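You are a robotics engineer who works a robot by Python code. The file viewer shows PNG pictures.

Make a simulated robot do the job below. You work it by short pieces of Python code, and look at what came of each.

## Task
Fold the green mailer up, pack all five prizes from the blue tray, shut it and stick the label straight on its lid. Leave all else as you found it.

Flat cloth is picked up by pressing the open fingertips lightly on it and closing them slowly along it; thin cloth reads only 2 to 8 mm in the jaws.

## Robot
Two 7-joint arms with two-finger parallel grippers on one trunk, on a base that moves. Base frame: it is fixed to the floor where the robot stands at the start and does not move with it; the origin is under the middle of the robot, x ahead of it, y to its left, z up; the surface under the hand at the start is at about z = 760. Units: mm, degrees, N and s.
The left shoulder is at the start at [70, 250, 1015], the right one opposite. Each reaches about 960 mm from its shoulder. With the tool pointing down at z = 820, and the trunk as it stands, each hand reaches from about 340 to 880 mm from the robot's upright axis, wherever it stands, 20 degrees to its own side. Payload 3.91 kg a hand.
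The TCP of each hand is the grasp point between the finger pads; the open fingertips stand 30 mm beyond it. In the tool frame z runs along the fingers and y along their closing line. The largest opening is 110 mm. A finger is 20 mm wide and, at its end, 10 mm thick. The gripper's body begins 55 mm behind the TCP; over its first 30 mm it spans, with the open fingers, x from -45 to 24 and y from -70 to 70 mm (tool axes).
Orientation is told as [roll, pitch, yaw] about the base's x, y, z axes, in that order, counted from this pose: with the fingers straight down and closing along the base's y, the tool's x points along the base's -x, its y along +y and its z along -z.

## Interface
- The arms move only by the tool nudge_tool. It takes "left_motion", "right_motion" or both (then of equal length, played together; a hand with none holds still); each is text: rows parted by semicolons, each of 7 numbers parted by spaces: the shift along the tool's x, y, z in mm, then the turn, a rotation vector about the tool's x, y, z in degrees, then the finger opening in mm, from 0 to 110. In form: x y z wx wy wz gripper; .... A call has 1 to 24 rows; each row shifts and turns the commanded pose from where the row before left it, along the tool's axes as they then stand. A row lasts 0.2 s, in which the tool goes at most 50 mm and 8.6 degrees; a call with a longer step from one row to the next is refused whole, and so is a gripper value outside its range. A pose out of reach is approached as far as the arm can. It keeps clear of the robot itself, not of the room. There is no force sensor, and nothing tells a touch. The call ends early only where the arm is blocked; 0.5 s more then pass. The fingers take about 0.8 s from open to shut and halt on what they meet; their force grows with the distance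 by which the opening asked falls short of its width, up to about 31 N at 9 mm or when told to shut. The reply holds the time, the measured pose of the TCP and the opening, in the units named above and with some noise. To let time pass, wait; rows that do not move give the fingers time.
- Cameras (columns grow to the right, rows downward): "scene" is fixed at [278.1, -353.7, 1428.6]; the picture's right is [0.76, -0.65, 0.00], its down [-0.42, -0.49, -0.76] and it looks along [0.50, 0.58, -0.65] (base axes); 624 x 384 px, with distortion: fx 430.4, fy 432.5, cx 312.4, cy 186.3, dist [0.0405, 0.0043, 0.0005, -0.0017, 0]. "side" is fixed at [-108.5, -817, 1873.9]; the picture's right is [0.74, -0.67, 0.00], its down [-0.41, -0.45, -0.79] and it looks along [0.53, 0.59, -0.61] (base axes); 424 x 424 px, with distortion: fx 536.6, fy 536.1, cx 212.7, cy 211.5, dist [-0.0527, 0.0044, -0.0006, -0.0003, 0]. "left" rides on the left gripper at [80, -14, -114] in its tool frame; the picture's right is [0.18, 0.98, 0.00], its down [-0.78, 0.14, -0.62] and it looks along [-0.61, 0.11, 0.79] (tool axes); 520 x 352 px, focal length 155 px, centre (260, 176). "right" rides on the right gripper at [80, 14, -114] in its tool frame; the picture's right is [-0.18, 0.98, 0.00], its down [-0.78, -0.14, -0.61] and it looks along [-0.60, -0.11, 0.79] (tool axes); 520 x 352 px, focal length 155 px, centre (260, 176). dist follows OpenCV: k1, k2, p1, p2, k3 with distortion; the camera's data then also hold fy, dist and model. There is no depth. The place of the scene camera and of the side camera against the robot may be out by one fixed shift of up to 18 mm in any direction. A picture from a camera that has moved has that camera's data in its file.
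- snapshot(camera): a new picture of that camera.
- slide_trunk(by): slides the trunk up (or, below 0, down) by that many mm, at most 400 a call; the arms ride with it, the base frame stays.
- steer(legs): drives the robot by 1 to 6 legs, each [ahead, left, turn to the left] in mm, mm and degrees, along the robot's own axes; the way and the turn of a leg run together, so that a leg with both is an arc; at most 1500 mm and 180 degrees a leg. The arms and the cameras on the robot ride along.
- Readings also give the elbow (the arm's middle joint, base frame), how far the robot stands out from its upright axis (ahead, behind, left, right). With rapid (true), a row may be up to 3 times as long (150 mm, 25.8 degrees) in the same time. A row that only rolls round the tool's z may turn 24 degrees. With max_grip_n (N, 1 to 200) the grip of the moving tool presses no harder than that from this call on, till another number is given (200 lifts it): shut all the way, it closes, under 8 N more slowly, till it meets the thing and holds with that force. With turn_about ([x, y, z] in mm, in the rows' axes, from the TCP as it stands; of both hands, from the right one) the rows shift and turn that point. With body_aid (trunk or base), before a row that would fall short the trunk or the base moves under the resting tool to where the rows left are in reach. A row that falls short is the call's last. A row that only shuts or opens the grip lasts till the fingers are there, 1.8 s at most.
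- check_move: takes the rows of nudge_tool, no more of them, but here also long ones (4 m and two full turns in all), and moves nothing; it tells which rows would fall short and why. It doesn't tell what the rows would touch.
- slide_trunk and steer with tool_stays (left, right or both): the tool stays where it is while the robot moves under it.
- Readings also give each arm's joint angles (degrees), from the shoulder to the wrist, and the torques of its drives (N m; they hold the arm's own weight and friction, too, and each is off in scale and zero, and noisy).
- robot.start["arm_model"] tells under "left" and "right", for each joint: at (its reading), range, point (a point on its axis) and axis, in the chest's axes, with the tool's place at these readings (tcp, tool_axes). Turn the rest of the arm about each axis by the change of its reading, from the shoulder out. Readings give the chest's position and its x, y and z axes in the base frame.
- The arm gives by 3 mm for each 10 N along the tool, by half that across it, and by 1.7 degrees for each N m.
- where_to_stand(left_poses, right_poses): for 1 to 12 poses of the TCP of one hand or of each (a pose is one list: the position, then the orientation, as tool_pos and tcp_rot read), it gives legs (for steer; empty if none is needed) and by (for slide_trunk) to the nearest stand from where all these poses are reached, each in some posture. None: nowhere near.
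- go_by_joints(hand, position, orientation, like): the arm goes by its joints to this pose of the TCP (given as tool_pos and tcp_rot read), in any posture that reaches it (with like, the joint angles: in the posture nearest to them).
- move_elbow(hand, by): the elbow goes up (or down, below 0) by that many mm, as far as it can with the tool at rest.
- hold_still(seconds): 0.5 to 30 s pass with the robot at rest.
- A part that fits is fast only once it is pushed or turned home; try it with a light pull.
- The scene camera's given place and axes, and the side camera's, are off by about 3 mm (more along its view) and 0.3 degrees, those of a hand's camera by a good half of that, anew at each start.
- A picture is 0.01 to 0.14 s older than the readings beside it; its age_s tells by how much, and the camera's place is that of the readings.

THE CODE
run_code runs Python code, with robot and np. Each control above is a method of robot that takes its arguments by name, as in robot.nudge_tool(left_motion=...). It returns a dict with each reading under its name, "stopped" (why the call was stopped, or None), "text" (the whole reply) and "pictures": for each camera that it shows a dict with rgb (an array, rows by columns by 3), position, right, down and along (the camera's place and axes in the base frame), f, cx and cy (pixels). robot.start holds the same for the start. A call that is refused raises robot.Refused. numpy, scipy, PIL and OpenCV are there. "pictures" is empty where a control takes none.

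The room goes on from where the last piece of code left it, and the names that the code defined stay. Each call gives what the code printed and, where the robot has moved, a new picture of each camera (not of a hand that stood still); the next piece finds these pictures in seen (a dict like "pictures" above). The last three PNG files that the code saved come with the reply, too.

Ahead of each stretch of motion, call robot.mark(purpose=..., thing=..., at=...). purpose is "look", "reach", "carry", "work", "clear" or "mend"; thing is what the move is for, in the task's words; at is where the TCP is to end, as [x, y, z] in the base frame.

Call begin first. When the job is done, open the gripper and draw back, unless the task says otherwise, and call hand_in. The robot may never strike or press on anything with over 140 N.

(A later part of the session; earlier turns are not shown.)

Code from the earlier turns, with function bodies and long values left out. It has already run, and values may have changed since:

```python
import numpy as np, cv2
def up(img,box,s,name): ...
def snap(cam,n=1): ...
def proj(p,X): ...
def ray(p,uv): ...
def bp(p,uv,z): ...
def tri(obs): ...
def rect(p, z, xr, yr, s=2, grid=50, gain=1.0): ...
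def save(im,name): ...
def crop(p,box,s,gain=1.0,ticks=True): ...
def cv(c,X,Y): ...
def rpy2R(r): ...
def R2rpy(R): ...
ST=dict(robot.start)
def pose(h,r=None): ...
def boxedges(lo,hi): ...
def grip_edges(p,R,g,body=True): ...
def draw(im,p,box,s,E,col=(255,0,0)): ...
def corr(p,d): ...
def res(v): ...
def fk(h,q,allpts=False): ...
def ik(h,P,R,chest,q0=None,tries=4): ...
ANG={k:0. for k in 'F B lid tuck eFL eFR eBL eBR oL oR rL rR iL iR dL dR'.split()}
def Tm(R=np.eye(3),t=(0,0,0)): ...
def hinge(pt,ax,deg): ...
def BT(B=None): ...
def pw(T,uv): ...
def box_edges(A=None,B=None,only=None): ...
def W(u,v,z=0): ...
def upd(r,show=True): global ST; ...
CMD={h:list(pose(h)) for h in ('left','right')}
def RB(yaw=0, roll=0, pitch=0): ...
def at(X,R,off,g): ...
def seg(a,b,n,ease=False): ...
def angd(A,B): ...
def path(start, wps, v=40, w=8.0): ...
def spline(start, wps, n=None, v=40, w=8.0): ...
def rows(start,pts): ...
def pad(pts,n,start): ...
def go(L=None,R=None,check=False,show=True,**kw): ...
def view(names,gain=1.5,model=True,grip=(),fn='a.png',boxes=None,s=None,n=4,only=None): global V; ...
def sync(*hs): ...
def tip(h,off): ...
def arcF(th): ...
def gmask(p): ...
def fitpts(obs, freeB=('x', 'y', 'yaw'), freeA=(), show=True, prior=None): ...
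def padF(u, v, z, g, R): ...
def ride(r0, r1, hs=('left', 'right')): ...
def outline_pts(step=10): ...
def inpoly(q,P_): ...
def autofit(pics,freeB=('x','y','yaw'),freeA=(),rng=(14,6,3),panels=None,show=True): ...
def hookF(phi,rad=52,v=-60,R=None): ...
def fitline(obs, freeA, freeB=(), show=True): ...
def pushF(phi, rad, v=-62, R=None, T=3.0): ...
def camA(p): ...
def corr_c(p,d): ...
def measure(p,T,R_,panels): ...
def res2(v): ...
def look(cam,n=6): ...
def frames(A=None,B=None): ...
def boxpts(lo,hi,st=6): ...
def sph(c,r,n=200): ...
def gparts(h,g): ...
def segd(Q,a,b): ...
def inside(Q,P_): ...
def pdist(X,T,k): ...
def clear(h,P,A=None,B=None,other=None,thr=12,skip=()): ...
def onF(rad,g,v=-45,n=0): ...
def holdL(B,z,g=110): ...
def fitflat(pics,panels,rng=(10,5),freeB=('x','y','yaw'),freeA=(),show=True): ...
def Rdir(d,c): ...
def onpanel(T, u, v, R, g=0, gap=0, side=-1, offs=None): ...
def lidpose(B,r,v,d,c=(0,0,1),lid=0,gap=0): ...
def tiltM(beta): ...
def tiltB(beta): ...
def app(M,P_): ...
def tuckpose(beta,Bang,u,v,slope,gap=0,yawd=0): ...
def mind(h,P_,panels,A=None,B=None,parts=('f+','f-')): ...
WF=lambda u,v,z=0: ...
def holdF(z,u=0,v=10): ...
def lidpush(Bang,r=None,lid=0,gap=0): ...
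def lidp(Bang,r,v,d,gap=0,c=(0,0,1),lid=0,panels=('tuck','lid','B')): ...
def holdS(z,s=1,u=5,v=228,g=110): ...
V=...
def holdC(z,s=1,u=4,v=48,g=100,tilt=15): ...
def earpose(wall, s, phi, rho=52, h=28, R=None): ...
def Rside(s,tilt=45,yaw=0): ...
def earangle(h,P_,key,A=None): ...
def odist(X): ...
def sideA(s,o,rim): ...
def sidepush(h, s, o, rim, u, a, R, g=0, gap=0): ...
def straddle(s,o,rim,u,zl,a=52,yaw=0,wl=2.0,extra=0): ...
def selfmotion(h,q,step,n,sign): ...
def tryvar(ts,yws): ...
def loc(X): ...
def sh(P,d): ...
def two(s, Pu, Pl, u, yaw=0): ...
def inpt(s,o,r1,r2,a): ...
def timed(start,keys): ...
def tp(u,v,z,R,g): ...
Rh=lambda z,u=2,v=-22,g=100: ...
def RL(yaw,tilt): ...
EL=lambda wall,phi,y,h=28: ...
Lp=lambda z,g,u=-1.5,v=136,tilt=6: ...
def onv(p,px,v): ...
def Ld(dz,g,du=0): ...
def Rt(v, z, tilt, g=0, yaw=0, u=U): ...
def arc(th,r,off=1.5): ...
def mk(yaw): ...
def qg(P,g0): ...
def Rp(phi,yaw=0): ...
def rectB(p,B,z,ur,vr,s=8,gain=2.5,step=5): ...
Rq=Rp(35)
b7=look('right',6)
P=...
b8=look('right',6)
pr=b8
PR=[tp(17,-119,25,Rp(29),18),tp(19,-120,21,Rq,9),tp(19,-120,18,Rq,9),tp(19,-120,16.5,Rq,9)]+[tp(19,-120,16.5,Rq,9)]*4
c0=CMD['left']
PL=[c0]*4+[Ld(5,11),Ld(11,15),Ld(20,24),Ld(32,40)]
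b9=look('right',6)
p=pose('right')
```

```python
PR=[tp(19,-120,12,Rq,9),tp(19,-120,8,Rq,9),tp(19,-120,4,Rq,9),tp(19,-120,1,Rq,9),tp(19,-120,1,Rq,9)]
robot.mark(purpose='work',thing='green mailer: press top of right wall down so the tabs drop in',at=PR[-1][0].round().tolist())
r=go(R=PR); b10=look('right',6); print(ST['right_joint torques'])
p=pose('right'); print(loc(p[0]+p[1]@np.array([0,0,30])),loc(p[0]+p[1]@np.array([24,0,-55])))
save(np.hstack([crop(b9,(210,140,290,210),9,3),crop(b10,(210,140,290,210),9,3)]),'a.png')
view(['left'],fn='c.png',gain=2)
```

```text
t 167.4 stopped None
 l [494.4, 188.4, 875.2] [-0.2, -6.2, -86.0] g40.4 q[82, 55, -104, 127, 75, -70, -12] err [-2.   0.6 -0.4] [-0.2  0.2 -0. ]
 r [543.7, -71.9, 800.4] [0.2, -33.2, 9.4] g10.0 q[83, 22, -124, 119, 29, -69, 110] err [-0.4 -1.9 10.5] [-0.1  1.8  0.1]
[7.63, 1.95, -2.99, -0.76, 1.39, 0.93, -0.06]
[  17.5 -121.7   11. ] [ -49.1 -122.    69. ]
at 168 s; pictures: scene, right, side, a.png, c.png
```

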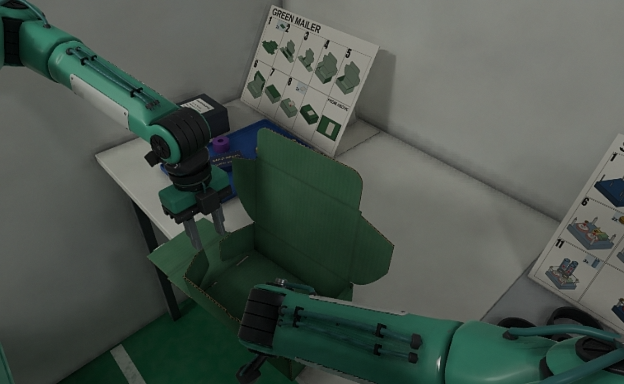

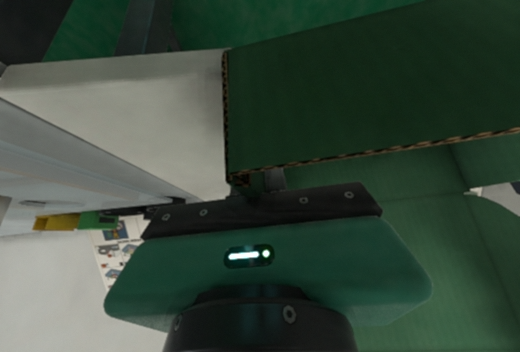

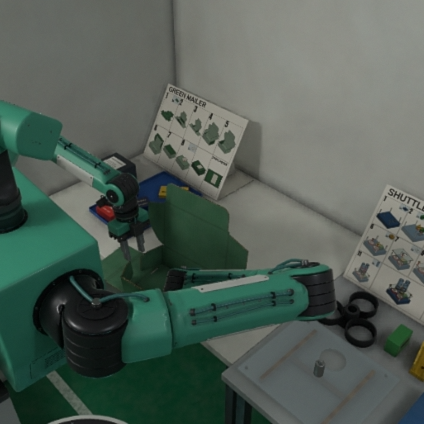

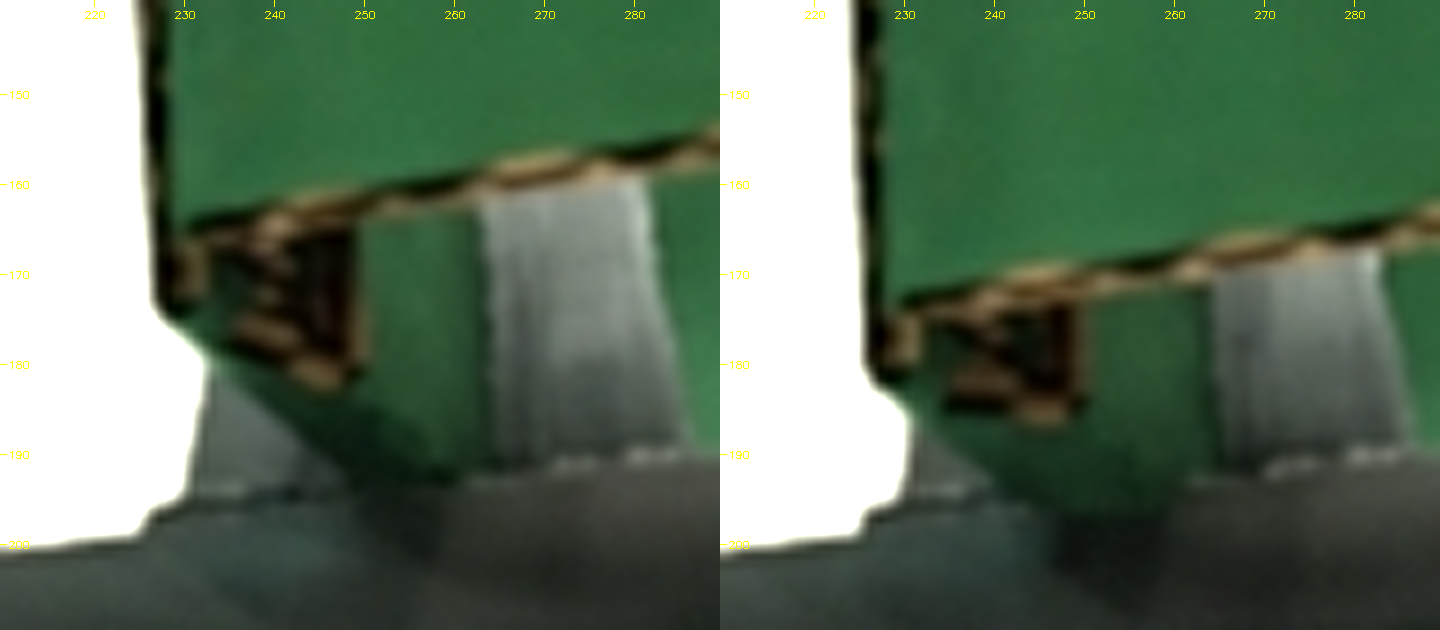

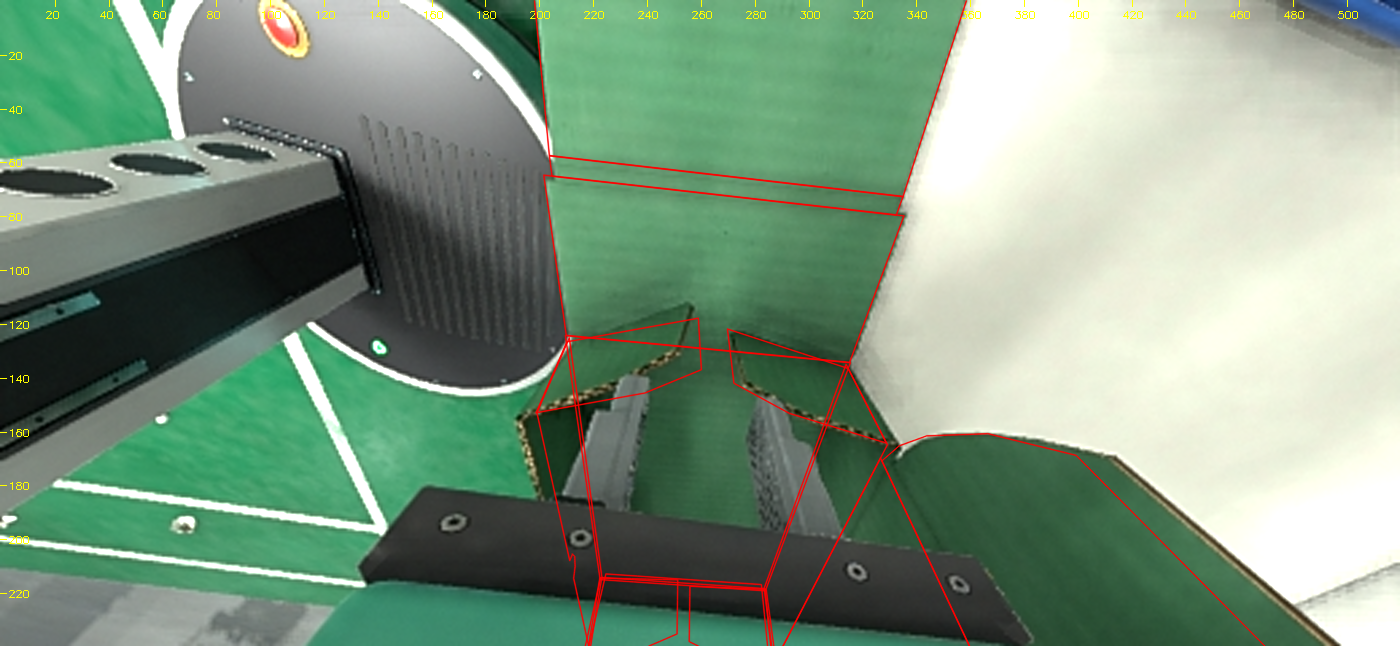

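```python
P=[tp(19,-120,0,Rq,9),tp(19,-119.5,0,Rq,17),tp(19,-119,3,Rq,26),tp(19,-119,10,Rq,26),tp(19,-119,18,Rq,26),tp(19,-119,21,Rq,26)]
robot.mark(purpose='clear',thing='green mailer: right side wall',at=P[-1][0].round().tolist())
r=go(R=P); b11=look('right',6)
save(crop(b11,(200,110,330,210),10,3),'a.png')
```

```text
t 169.6 stopped None
 l [495.1, 188.3, 875.9] [-0.3, -6.0, -85.9] g40.4 q[82, 56, -104, 127, 75, -71, -12] err [-1.3  0.5  0.3] [-0.   0.3  0.1]
 r [542.4, -71.0, 808.1] [0.0, -34.9, 9.7] g26.0 q[84, 22, -124, 120, 27, -71, 112] err [-1.5 -2.  -1.8] [-0.   0.1  0.3]
at 170 s; pictures: scene, right, side, a.png
```

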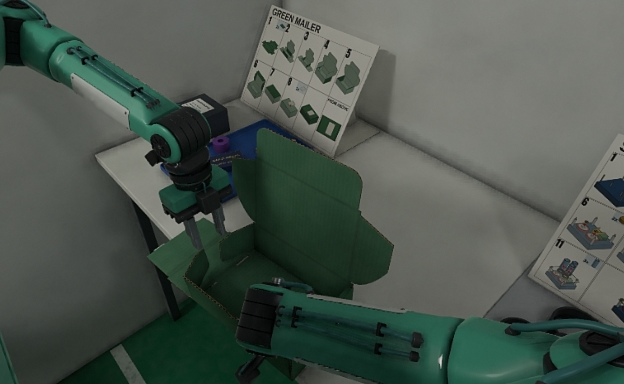

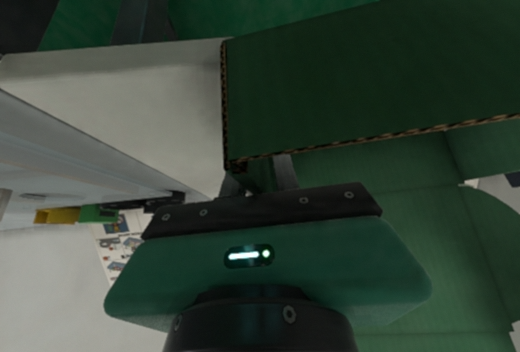

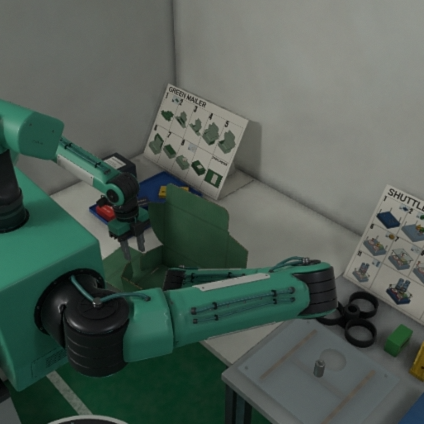

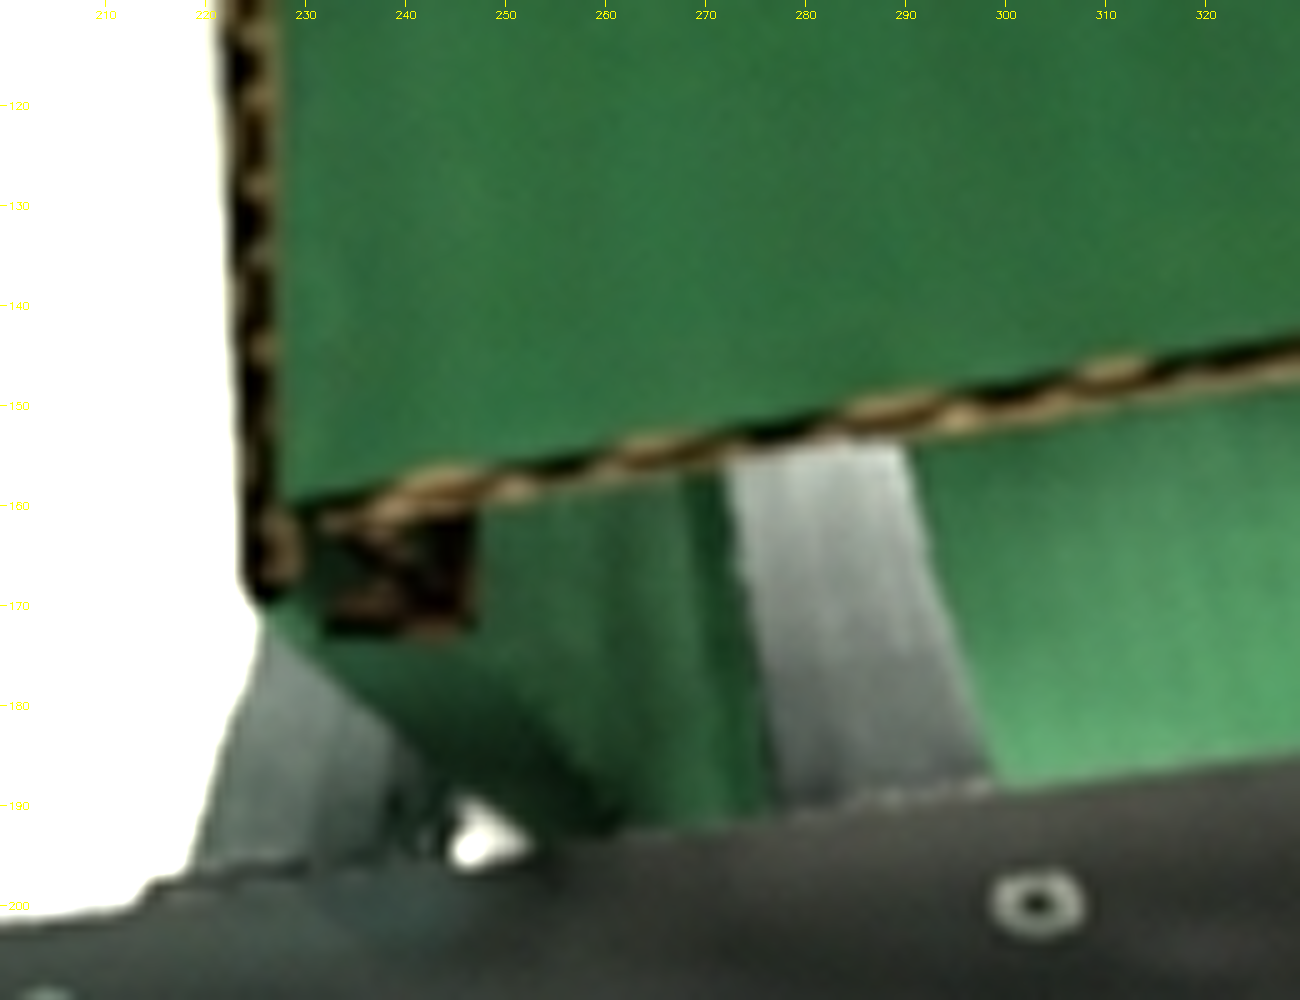

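```python
ANG.update(oR=90,rR=85,iR=95,F=85,B=83)
pl=look('left',8); ps=look('scene',6)
save(crop(pl,(180,100,350,190),8,2.4),'a.png')
obs=[(pl,'floor',(80,123),(314.5,136)),(pl,'floor',(-80,123),(210.5,125.5)),(pl,'F',(-151,121,-1.5),(192,154.5)),(pl,'B',(152,121,-1.5),(333.5,165.5)),
(pl,'eFL',(-84,195,-1.5),(256,112.5)),(pl,'eFL',(-136,195,-1.5),(251,130)),(pl,'eBL',(84,195,-1.5),(271,123.5)),(pl,'eBL',(136,195,-1.5),(276.5,141.5)),(b11,'oR',(-79.5,-195.5,-1.5),(226.5,168)),(ps,'iL',(-73,274),(147.5,256.5))]
fitpts(obs,freeB=('x','y','yaw'),freeA=('F','B','eFL','eBL'))
fitflat([ps],['lid','tuck','dL','dR'],freeB=(),freeA=('lid',))
T=frames()
for k,q in (('eFL',(-84,195,-1.5)),('eBL',(84,195,-1.5))): print(k,loc(pw(T[k],q)))
for v in (-120,0,120,220,280,350): 
    us=np.linspace(-100,50,301); X=np.array([W(u,v,0) for u in us]); print(v,us[np.argmin(np.abs(X[:,0]-(478-0.0265*X[:,1])))],end='; ')
```

```text
{'x': np.float64(522.6), 'y': np.float64(45.4), 'yaw': np.float64(8.8)} {'F': np.float64(87.1), 'B': np.float64(84.3), 'eFL': np.float64(65.6), 'eBL': np.float64(74.5)} res [-0.1 -0.3 -0.9 -0.7 -0.5 -1.7 -0.8  1.  -0.1 -0.4  0.6  0.2  0.1 -0.9
  0.3  1.4 -0.2  1.8 -0.1 -1.6]
[60] {} {'lid': -1.6} med 1.37
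eFL [-12.9 151.6   5.9]
eBL [  9.5 140.8   9.6]
-120 -61.5; 0 -46.0; 120 -30.5; 220 -18.0; 280 -10.0; 350 -1.5;
at 170 s; pictures: a.png
```

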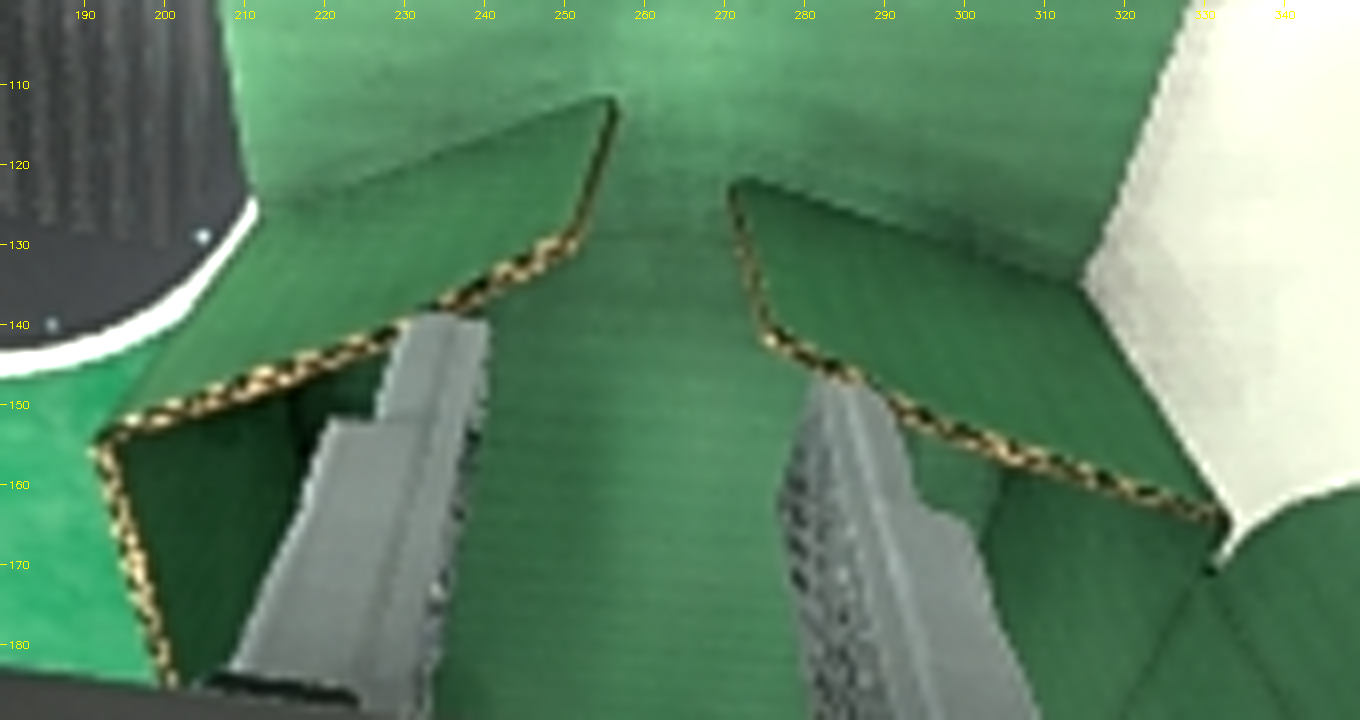

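```python
Rh=lambda z,u=2,v=-42,g=90: tp(u,v,z,Rside(-1,0,0),g)
PR=timed(CMD['right'],[(2,tp(10,-119,55,Rp(28),30)),(4,tp(2,-108,98,Rp(16),46)),(7,tp(2,-52,80,Rp(3),84)),(9,Rh(30)),(10,Rh(8)),(12,Rh(-10)),(20,Rh(-10))])
Ls=lambda v,z,g,tilt=4: tp(0,v,z,RL(-90,tilt),g)
PL=timed(CMD['left'],[(4,CMD['left']),(7,Ls(168,84,44)),(10,Ls(170,47,44)),(12,Ls(150,45,44)),(14,Ls(122,45,46)),(16,Ls(98,45,60)),(18,Ls(80,45,86)),(20,Ls(78,45,89))])
PL=qg(PL,CMD['left'][2]); PR=qg(PR,CMD['right'][2])
print([round(p[2]) for p in PL])
for i in range(len(PL)):
    print(i+1,'L:',clear('left',PL[i],other=PR[i],thr=12,skip=('eFL','eBL') if i>10 else ()),'| R:',clear('right',PR[i],thr=9,skip=('floor',)))
r=go(L=PL,R=PR,check=True)
```

```text
[40, 40, 40, 40, 40, 40, 44, 44, 44, 44, 44, 44, 44, 44, 51, 60, 75, 86, 86, 86]
1 L:  | R: f+-rR 9, f+-iR 8, f--oR 7, f--rR 7
2 L:  | R: 
3 L:  | R: 
4 L:  | R: 
5 L:  | R: 
6 L:  | R: 
7 L:  | R: 
8 L:  | R: 
9 L: f--eFL 9 | R: 
10 L: f--eFL 9 | R: 
11 L: f--eFL 3 | R: f+-table -0, f--table -0
12 L:  | R: f+-table -6, f--table -6
13 L:  | R: f+-table -6, f--table -6
14 L:  | R: f+-table -6, f--table -6
15 L:  | R: f+-table -6, f--table -6
16 L:  | R: f+-table -6, f--table -6
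17 L:  | R: f+-table -6, f--table -6
18 L:  | R: f+-table -6, f--table -6
19 L:  | R: f+-table -6, f--table -6
20 L:  | R: f+-table -6, f--table -6
20 rows: every row is in reach
at 170 s; pictures: scene, side
```

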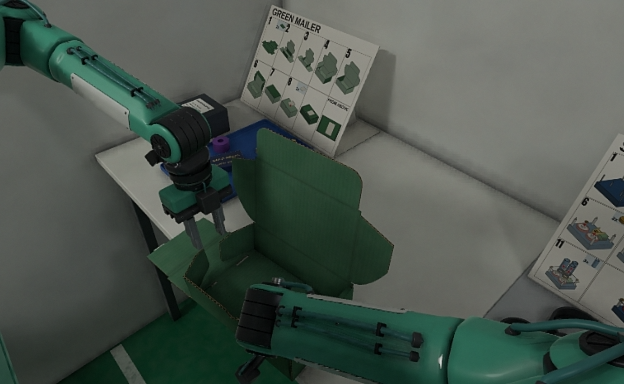

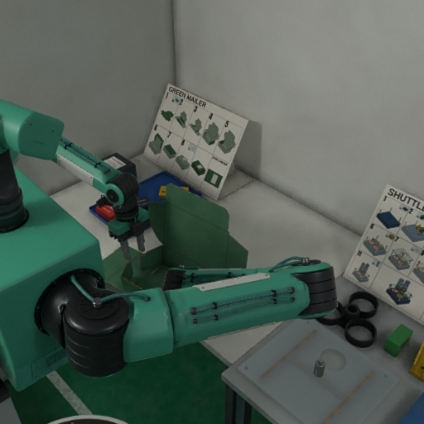

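```python
PL[-1][2]=PL[-2][2]=PL[-3][2]=88
robot.mark(purpose='reach',thing='green mailer: right hand to hold the floor, left hand behind the left ears',at=PR[11][0].round().tolist())
r=go(L=PL[:11],R=PR[:11],show=False)
if not r['stopped']:
    robot.mark(purpose='work',thing='green mailer: fold both left ears in past square',at=PL[-1][0].round().tolist())
    r=go(L=PL[11:],R=PR[11:])
ANG.update(eFL=152,eBL=152)
view(['right','left'],fn='b.png',gain=2.2)
```

```text
t 174.1 stopped None
 l [509.2, 124.4, 839.4] [-0.3, -3.8, -81.1] g87.5 q[78, 43, -105, 120, 71, -71, 0] err [-1.1 -0.1  0.2] [0.2 0.3 0.1]
 r [531.3, 2.0, 792.7] [0.0, 0.0, 9.0] g87.4 q[84, 11, -116, 99, 79, -64, 83] err [ 0.3 -2.2  8.4] [0.  0.  0.2]
at 174 s; pictures: scene, right, left, side, b.png
```

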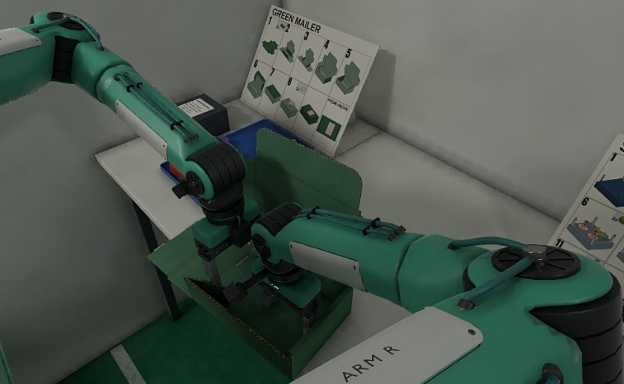

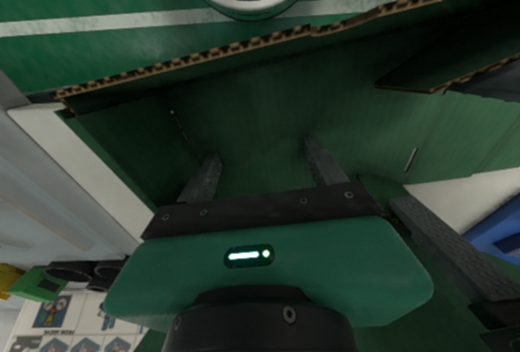

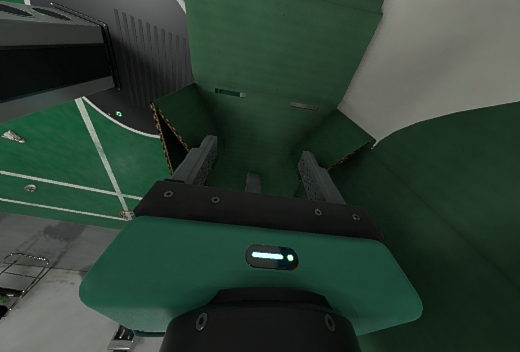

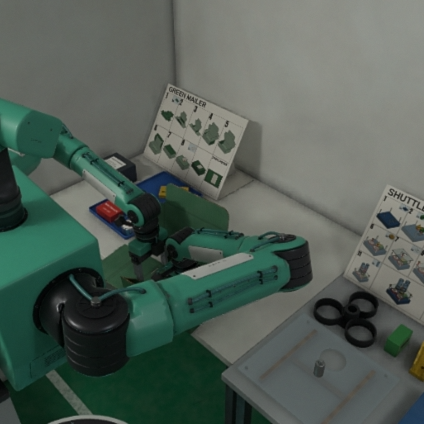

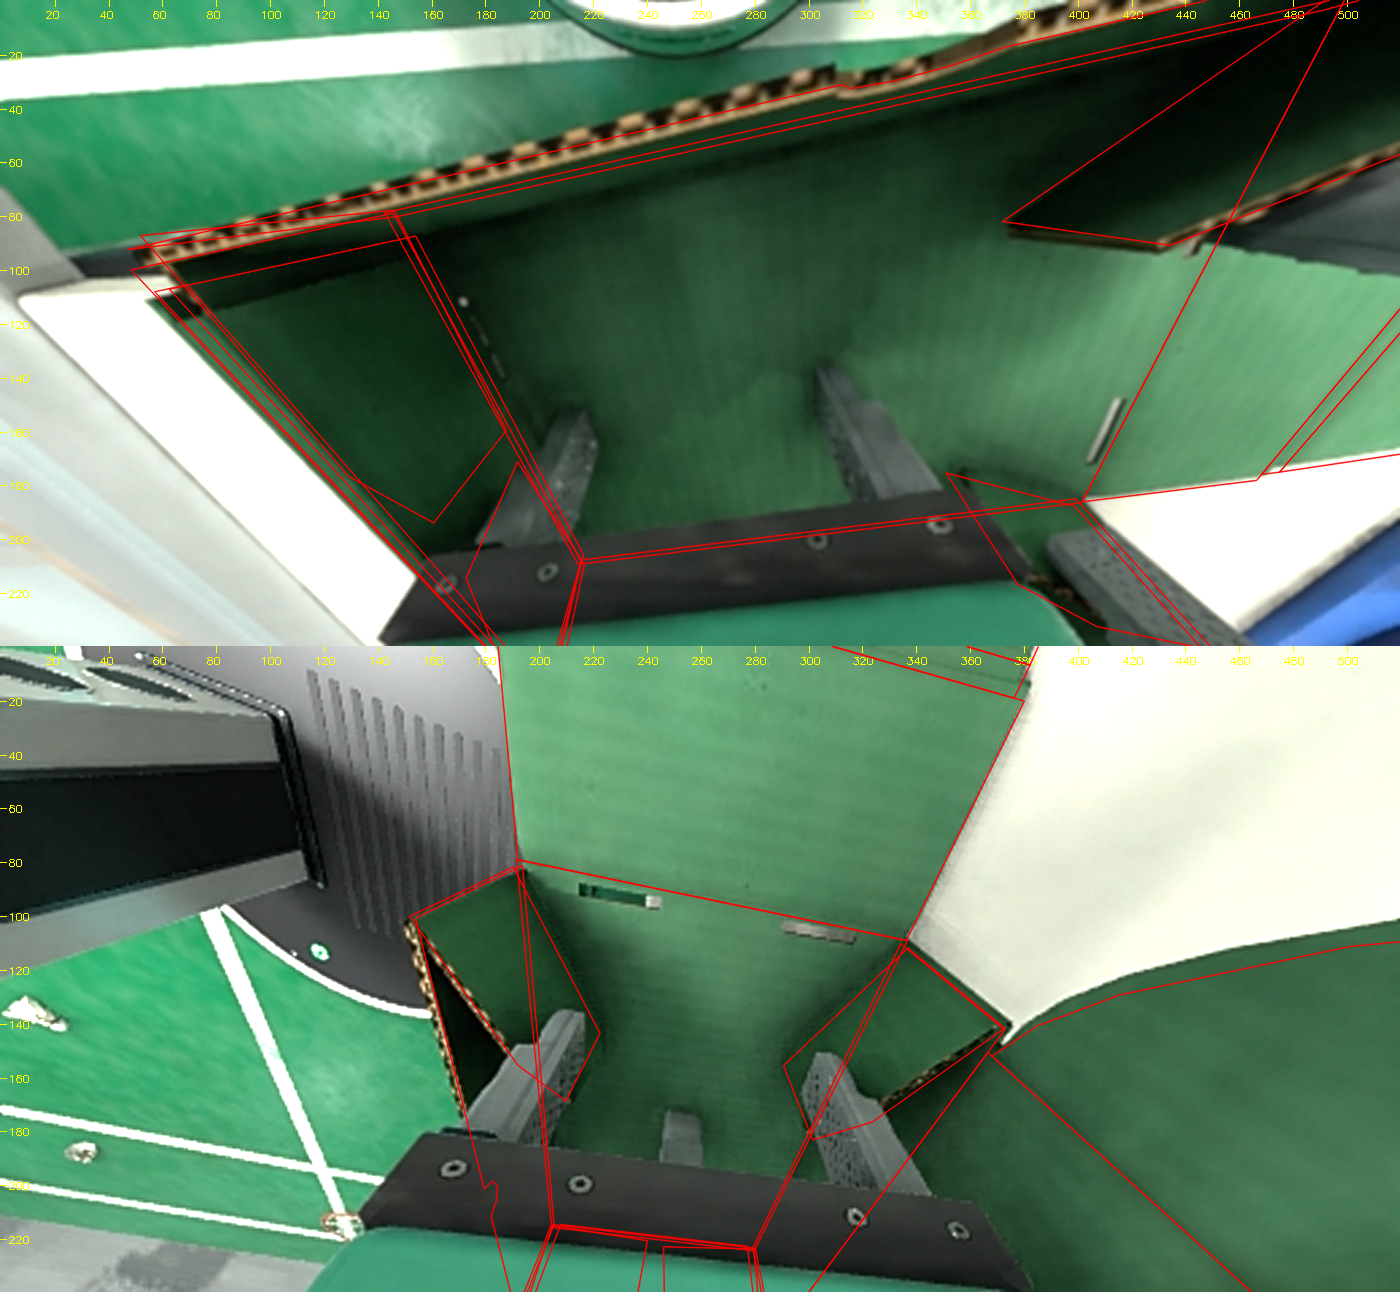

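```python
pr=look('right',12)
save(crop(pr,(40,70,220,210),7.7,3.6),'a.png')
save(crop(look('scene',8),(260,270,370,384),9,3),'b.png')
```

```text
at 174 s; pictures: a.png, b.png
```

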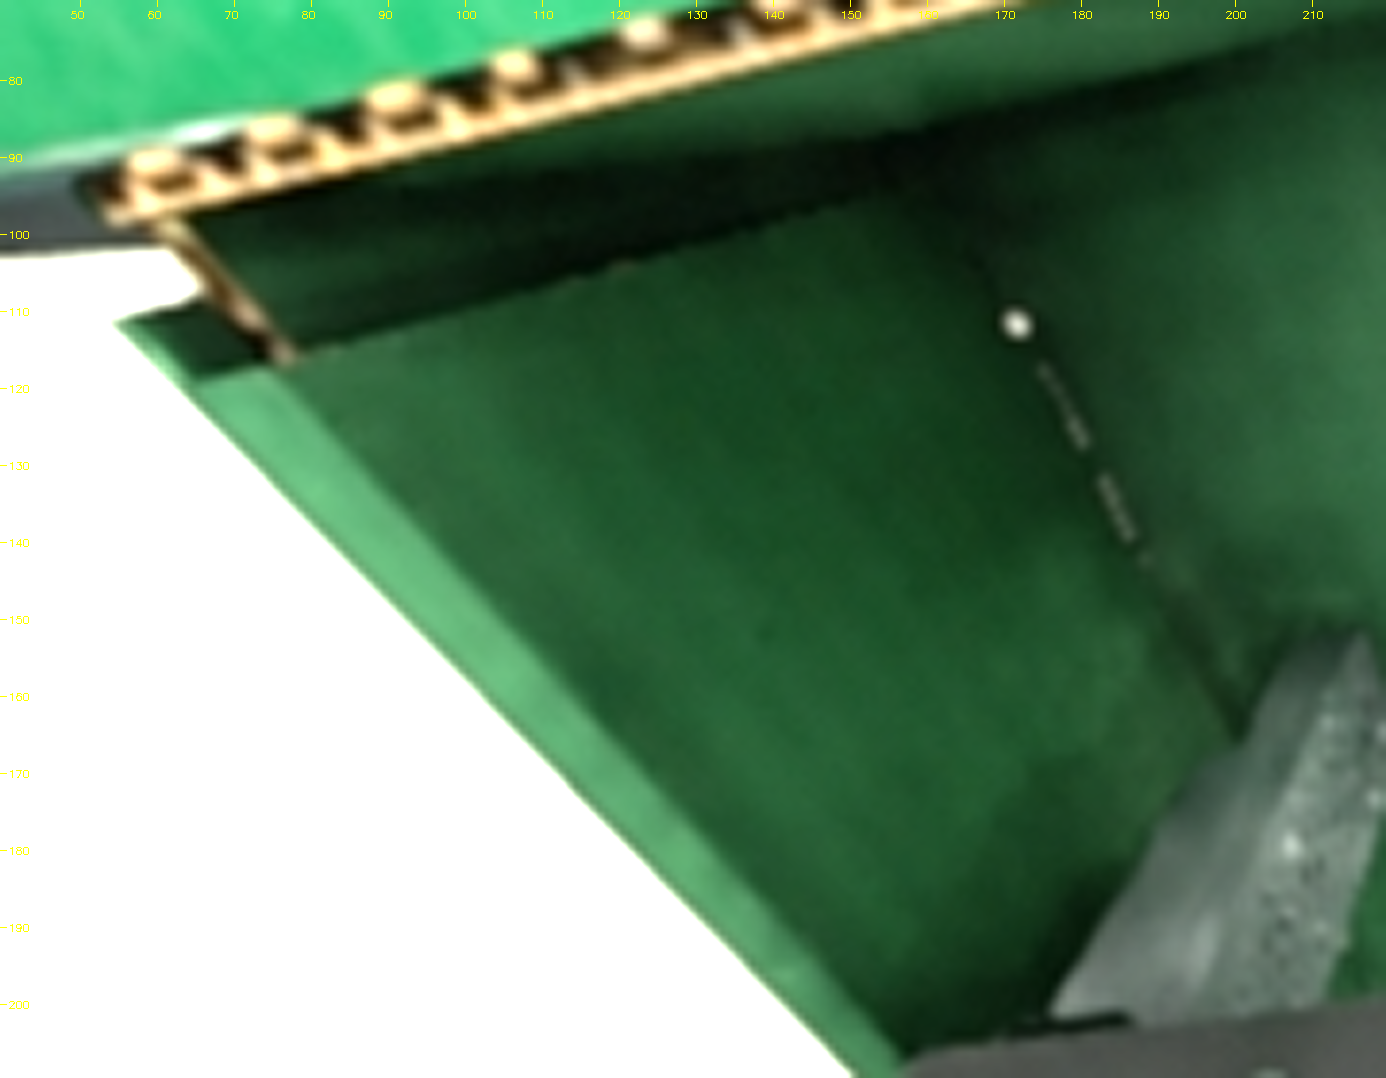

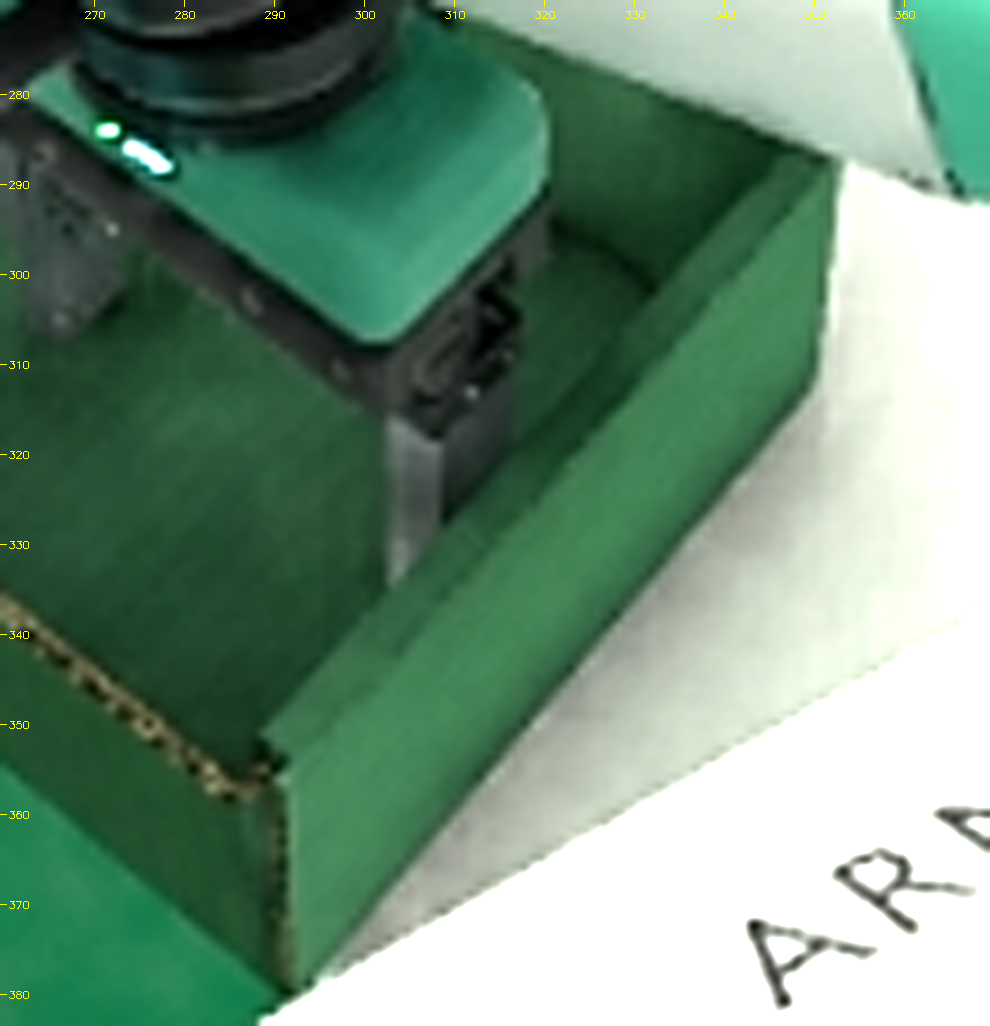

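```python
pl=V['left']; ps=look('scene',6)
obs=[(pl,'floor',(80,123),(337,108.5)),(pl,'floor',(-80,123),(192.5,81)),(pl,'F',(-151,121,-1.5),(150.5,102)),(pl,'B',(152,121,-1.5),(375,140.5)),(pr,'oR',(-79.5,-195.5,-3),(54.5,111)),(pr,'F',(-151,-121,-1.5),(52,95)),(pr,'floor',(80,123),(401,185)),
(ps,'oR',(-79.5,-195.5,-3),(292,356)),(ps,'oR',(79.5,-195.5,-3),(352.8,287)),(ps,'oR',(79.5,-123,-3),(350,312)),(ps,'iL',(-73,274),(147.5,256.5))]
fitpts(obs,freeB=('x','y','yaw'),freeA=('F','B','oR'))
ANG.update(eFL=77,eBL=77)
def Lt(v,z,tilt,g=0,yaw=0,u=-48): return at(W(u,v,z),Rside(1,tilt,yaw),(0,-(g/2+10),30),g)
p=Lt(260,-18,55); print(loc(p[0]),p[1][:,1],p[1][:,2])
k=[(2,Ls(108,48,56)),(4,Ls(165,62,36,8)),(8,tp(-28,262,70,RL(-58,27),10)),(12,tp(-48,322,30,RL(-27,45),0)),(16,Lt(300,-20,55)),(18,Lt(270,-20,55))]
P1=qg(timed(CMD['left'],k),CMD['left'][2]); 
for p in P1[-7:]: p[2]=0
print([round(p[2]) for p in P1])
for i,p in enumerate(P1): print(i+1,clear('left',p,other=Rh(0),thr=14,skip=('eFL','eBL') if i<3 else ()))
def arcL(th,r=132,off=1.5): return (123+r*np.cos(np.radians(th))+off*np.sin(np.radians(th)), -1.5+r*np.sin(np.radians(th))-off*np.cos(np.radians(th)))
k=[(1,Lt(258,-14,55))]+[(2+i,Lt(*arcL(th),55-10*th/70,0,0,-48+40*th/70)) for i,th in enumerate((1,10,19,28,37,46))]
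P2=timed(P1[-1],k)
r=go(L=P1+P2,check=True)
```

```text
{'x': np.float64(525.3), 'y': np.float64(45.9), 'yaw': np.float64(9.7)} {'F': np.float64(85.7), 'B': np.float64(85.1), 'oR': np.float64(91.6)} res [ 0.7 -0.8 -0.3 -0.9  0.2 -0.5 -0.   0.1 -0.   0.6 -3.9  1.1  0.9  1.4
 -2.2  0.7 -0.6  0.5  0.8  1.2 -0.4 -0.9]
[-48.  290.3  -9. ] [-0.0966993   0.56536641 -0.81915204] [ 0.13810092 -0.80742691 -0.57357644]
TOO FAST 32.3 9.3
[70, 56, 45, 36, 28, 21, 15, 10, 6, 3, 3, 0, 0, 0, 0, 0, 0, 0]
1 
2 
3 
4 
5 
6 
7 
8 
9 
10 
11 
12 
13 
14 
15 
16 body-table 11
17 body-table 10
18 f--iL 11, body-table 7
25 rows: every row is in reach
at 174 s; pictures: scene, side
```

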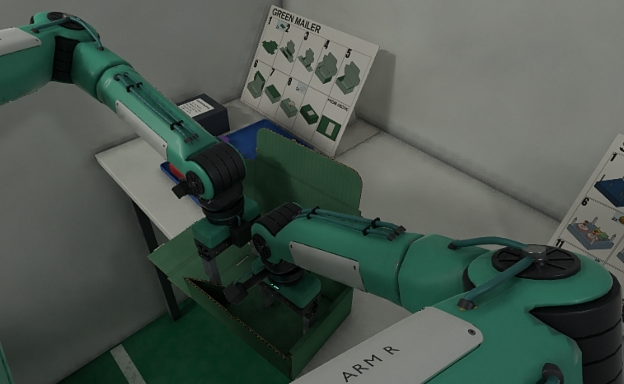

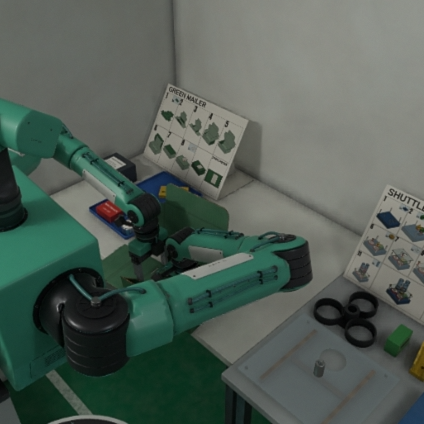

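```python
def Lt(v,z,tilt,g=0,yaw=0,u=-55): return at(W(u,v,z),Rside(1,tilt,yaw),(0,-(g/2+10),30),g)
k=[(2,Ls(108,48,56)),(4,Ls(165,62,36,8)),(9,tp(-30,262,72,RL(-57,27),10)),(14,tp(-55,322,30,RL(-24,46),0)),(18,Lt(298,-20,55)),(20,Lt(272,-20,55))]
P1=qg(timed(CMD['left'],k),CMD['left'][2]); 
for p in P1[-9:]: p[2]=0
print([round(p[2]) for p in P1]); print([clear('left',p,thr=14) for p in P1[-6:]])
robot.mark(purpose='reach',thing='green mailer: under the left side wall',at=P1[-1][0].round().tolist())
r=go(L=P1); print(ST['left_elbow'])
view(['right','left'],fn='b.png',gain=2.2)
```

```text
[70, 56, 45, 36, 29, 23, 18, 13, 10, 10, 4, 0, 0, 0, 0, 0, 0, 0, 0, 0]
['', '', '', '', '', 'f--iL 13']
t 178.5 stopped None
 l [419.8, 334.3, 754.1] [-55.0, 0.0, 9.7] g0.0 q[56, 81, -110, 106, 161, -33, -37] err [-0.3 -0.3  0.8] [ 0.  0. -0.]
 r [531.4, 2.0, 792.7] [0.0, 0.0, 9.0] g87.4 q[84, 11, -116, 99, 79, -64, 83] err [ 0.4 -2.2  8.4] [0.  0.  0.2]
[197.7, 621.4, 1145.7]
at 179 s; pictures: scene, left, side, b.png
```

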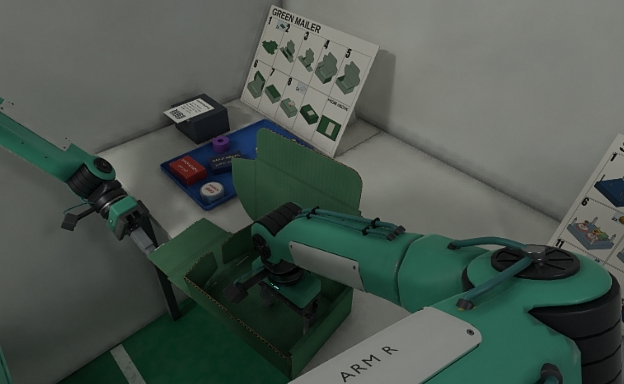

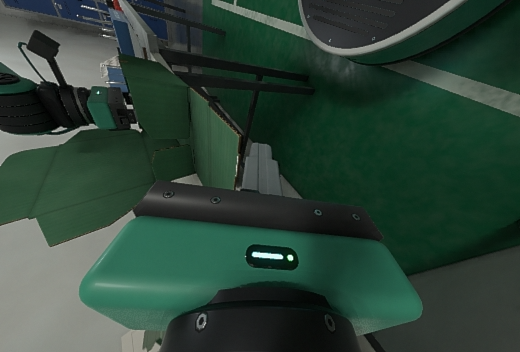

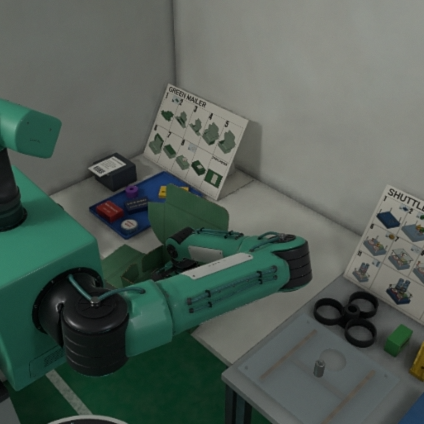

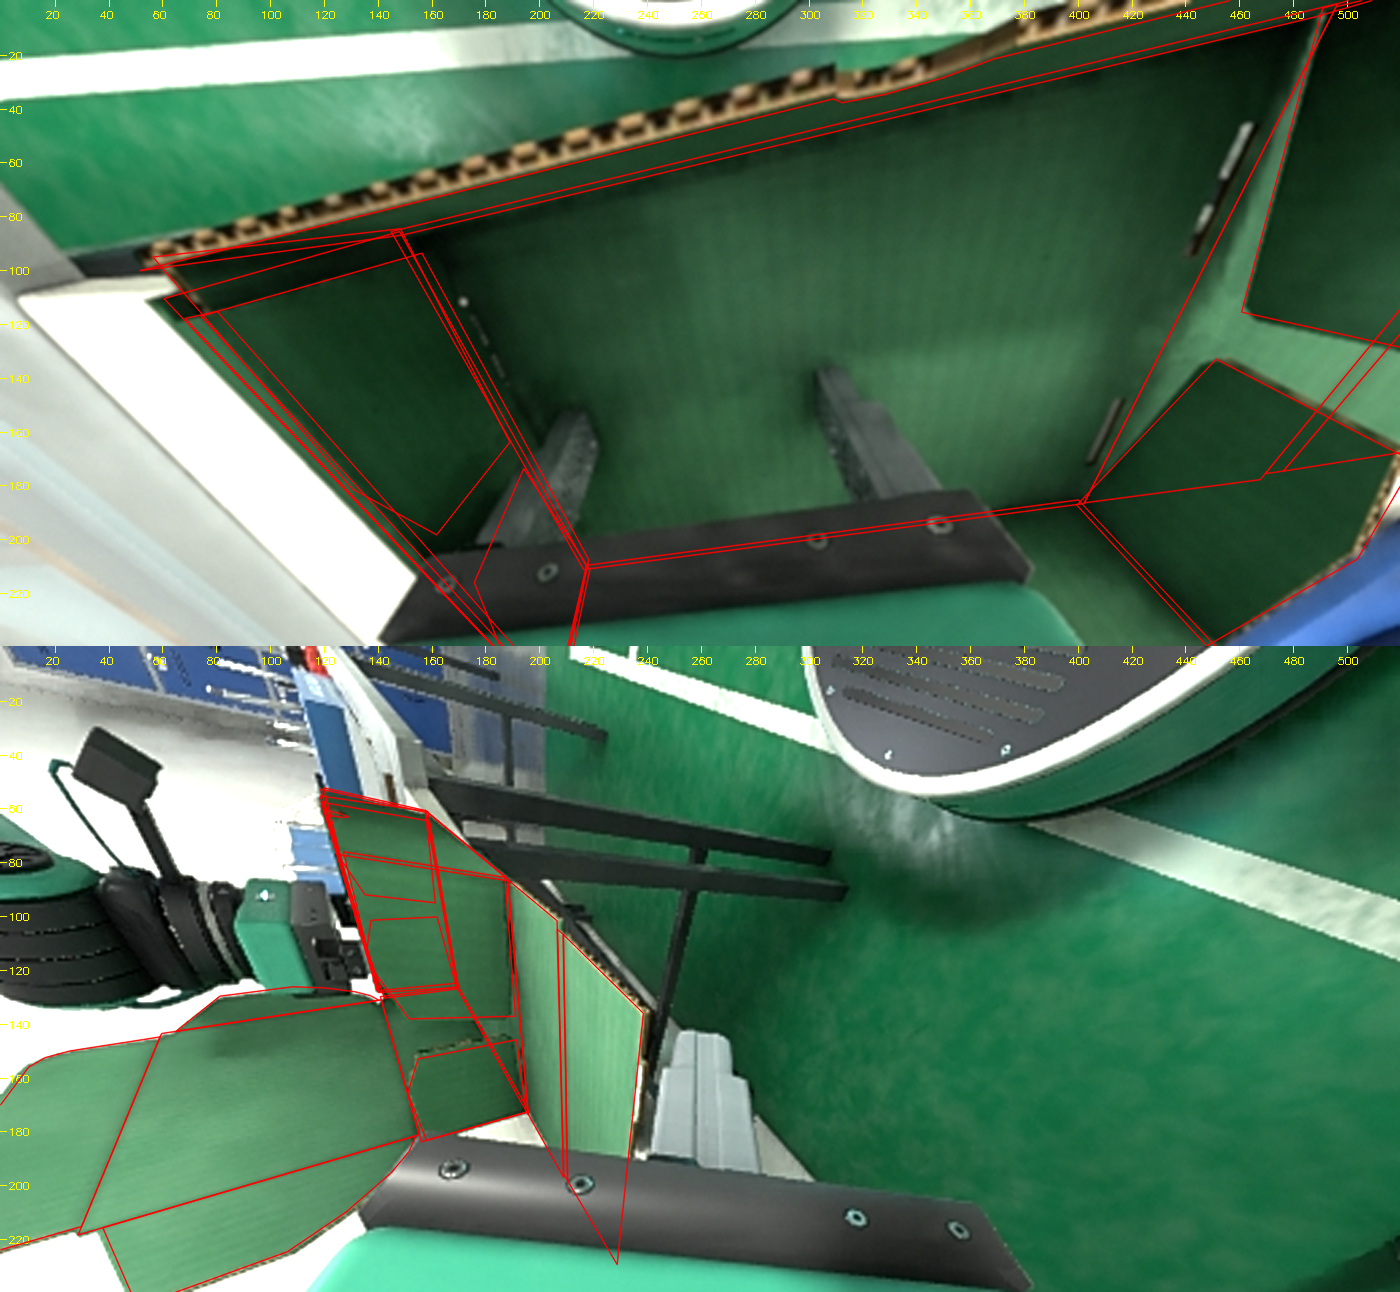

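```python
def arcpose(th): return Lt(*arcL(th,130),55-10*min(th,70)/70,0,0,-55+50*min(th,70)/70)
k=[(1,Lt(258,-14,55))]+[(2+i,arcpose(th)) for i,th in enumerate((1,9,17,25,32,39,47,56))]
P2=timed(CMD['left'],k)
r=go(L=P2,check=True)
if 'every row' in r['text']:
    robot.mark(purpose='work',thing='green mailer: lift left side wall',at=P2[-1][0].round().tolist())
    r=go(L=P2); print(ST['left_elbow'])
    ANG.update(oL=52,rL=3,iL=6,eFL=85,eBL=85)
    view(['right','left'],fn='b.png',gain=2.2)
    view(['scene'],fn='a.png',gain=2,boxes={'scene':(130,170,330,350)})
```

```text
9 rows: every row is in reach
t 181.4 stopped None
 l [470.7, 267.2, 885.4] [-47.1, 0.0, 9.9] g0.0 q[73, 83, -105, 123, 119, -34, 21] err [-1.7  1.4  2.5] [-0.1 -0.   0.2]
 r [531.4, 2.0, 792.7] [0.0, 0.0, 9.0] g87.4 q[84, 11, -116, 99, 79, -64, 83] err [ 0.4 -2.2  8.4] [0.  0.  0.2]
[192.8, 623.3, 1170.7]
at 181 s; pictures: scene, left, side, b.png, a.png
```

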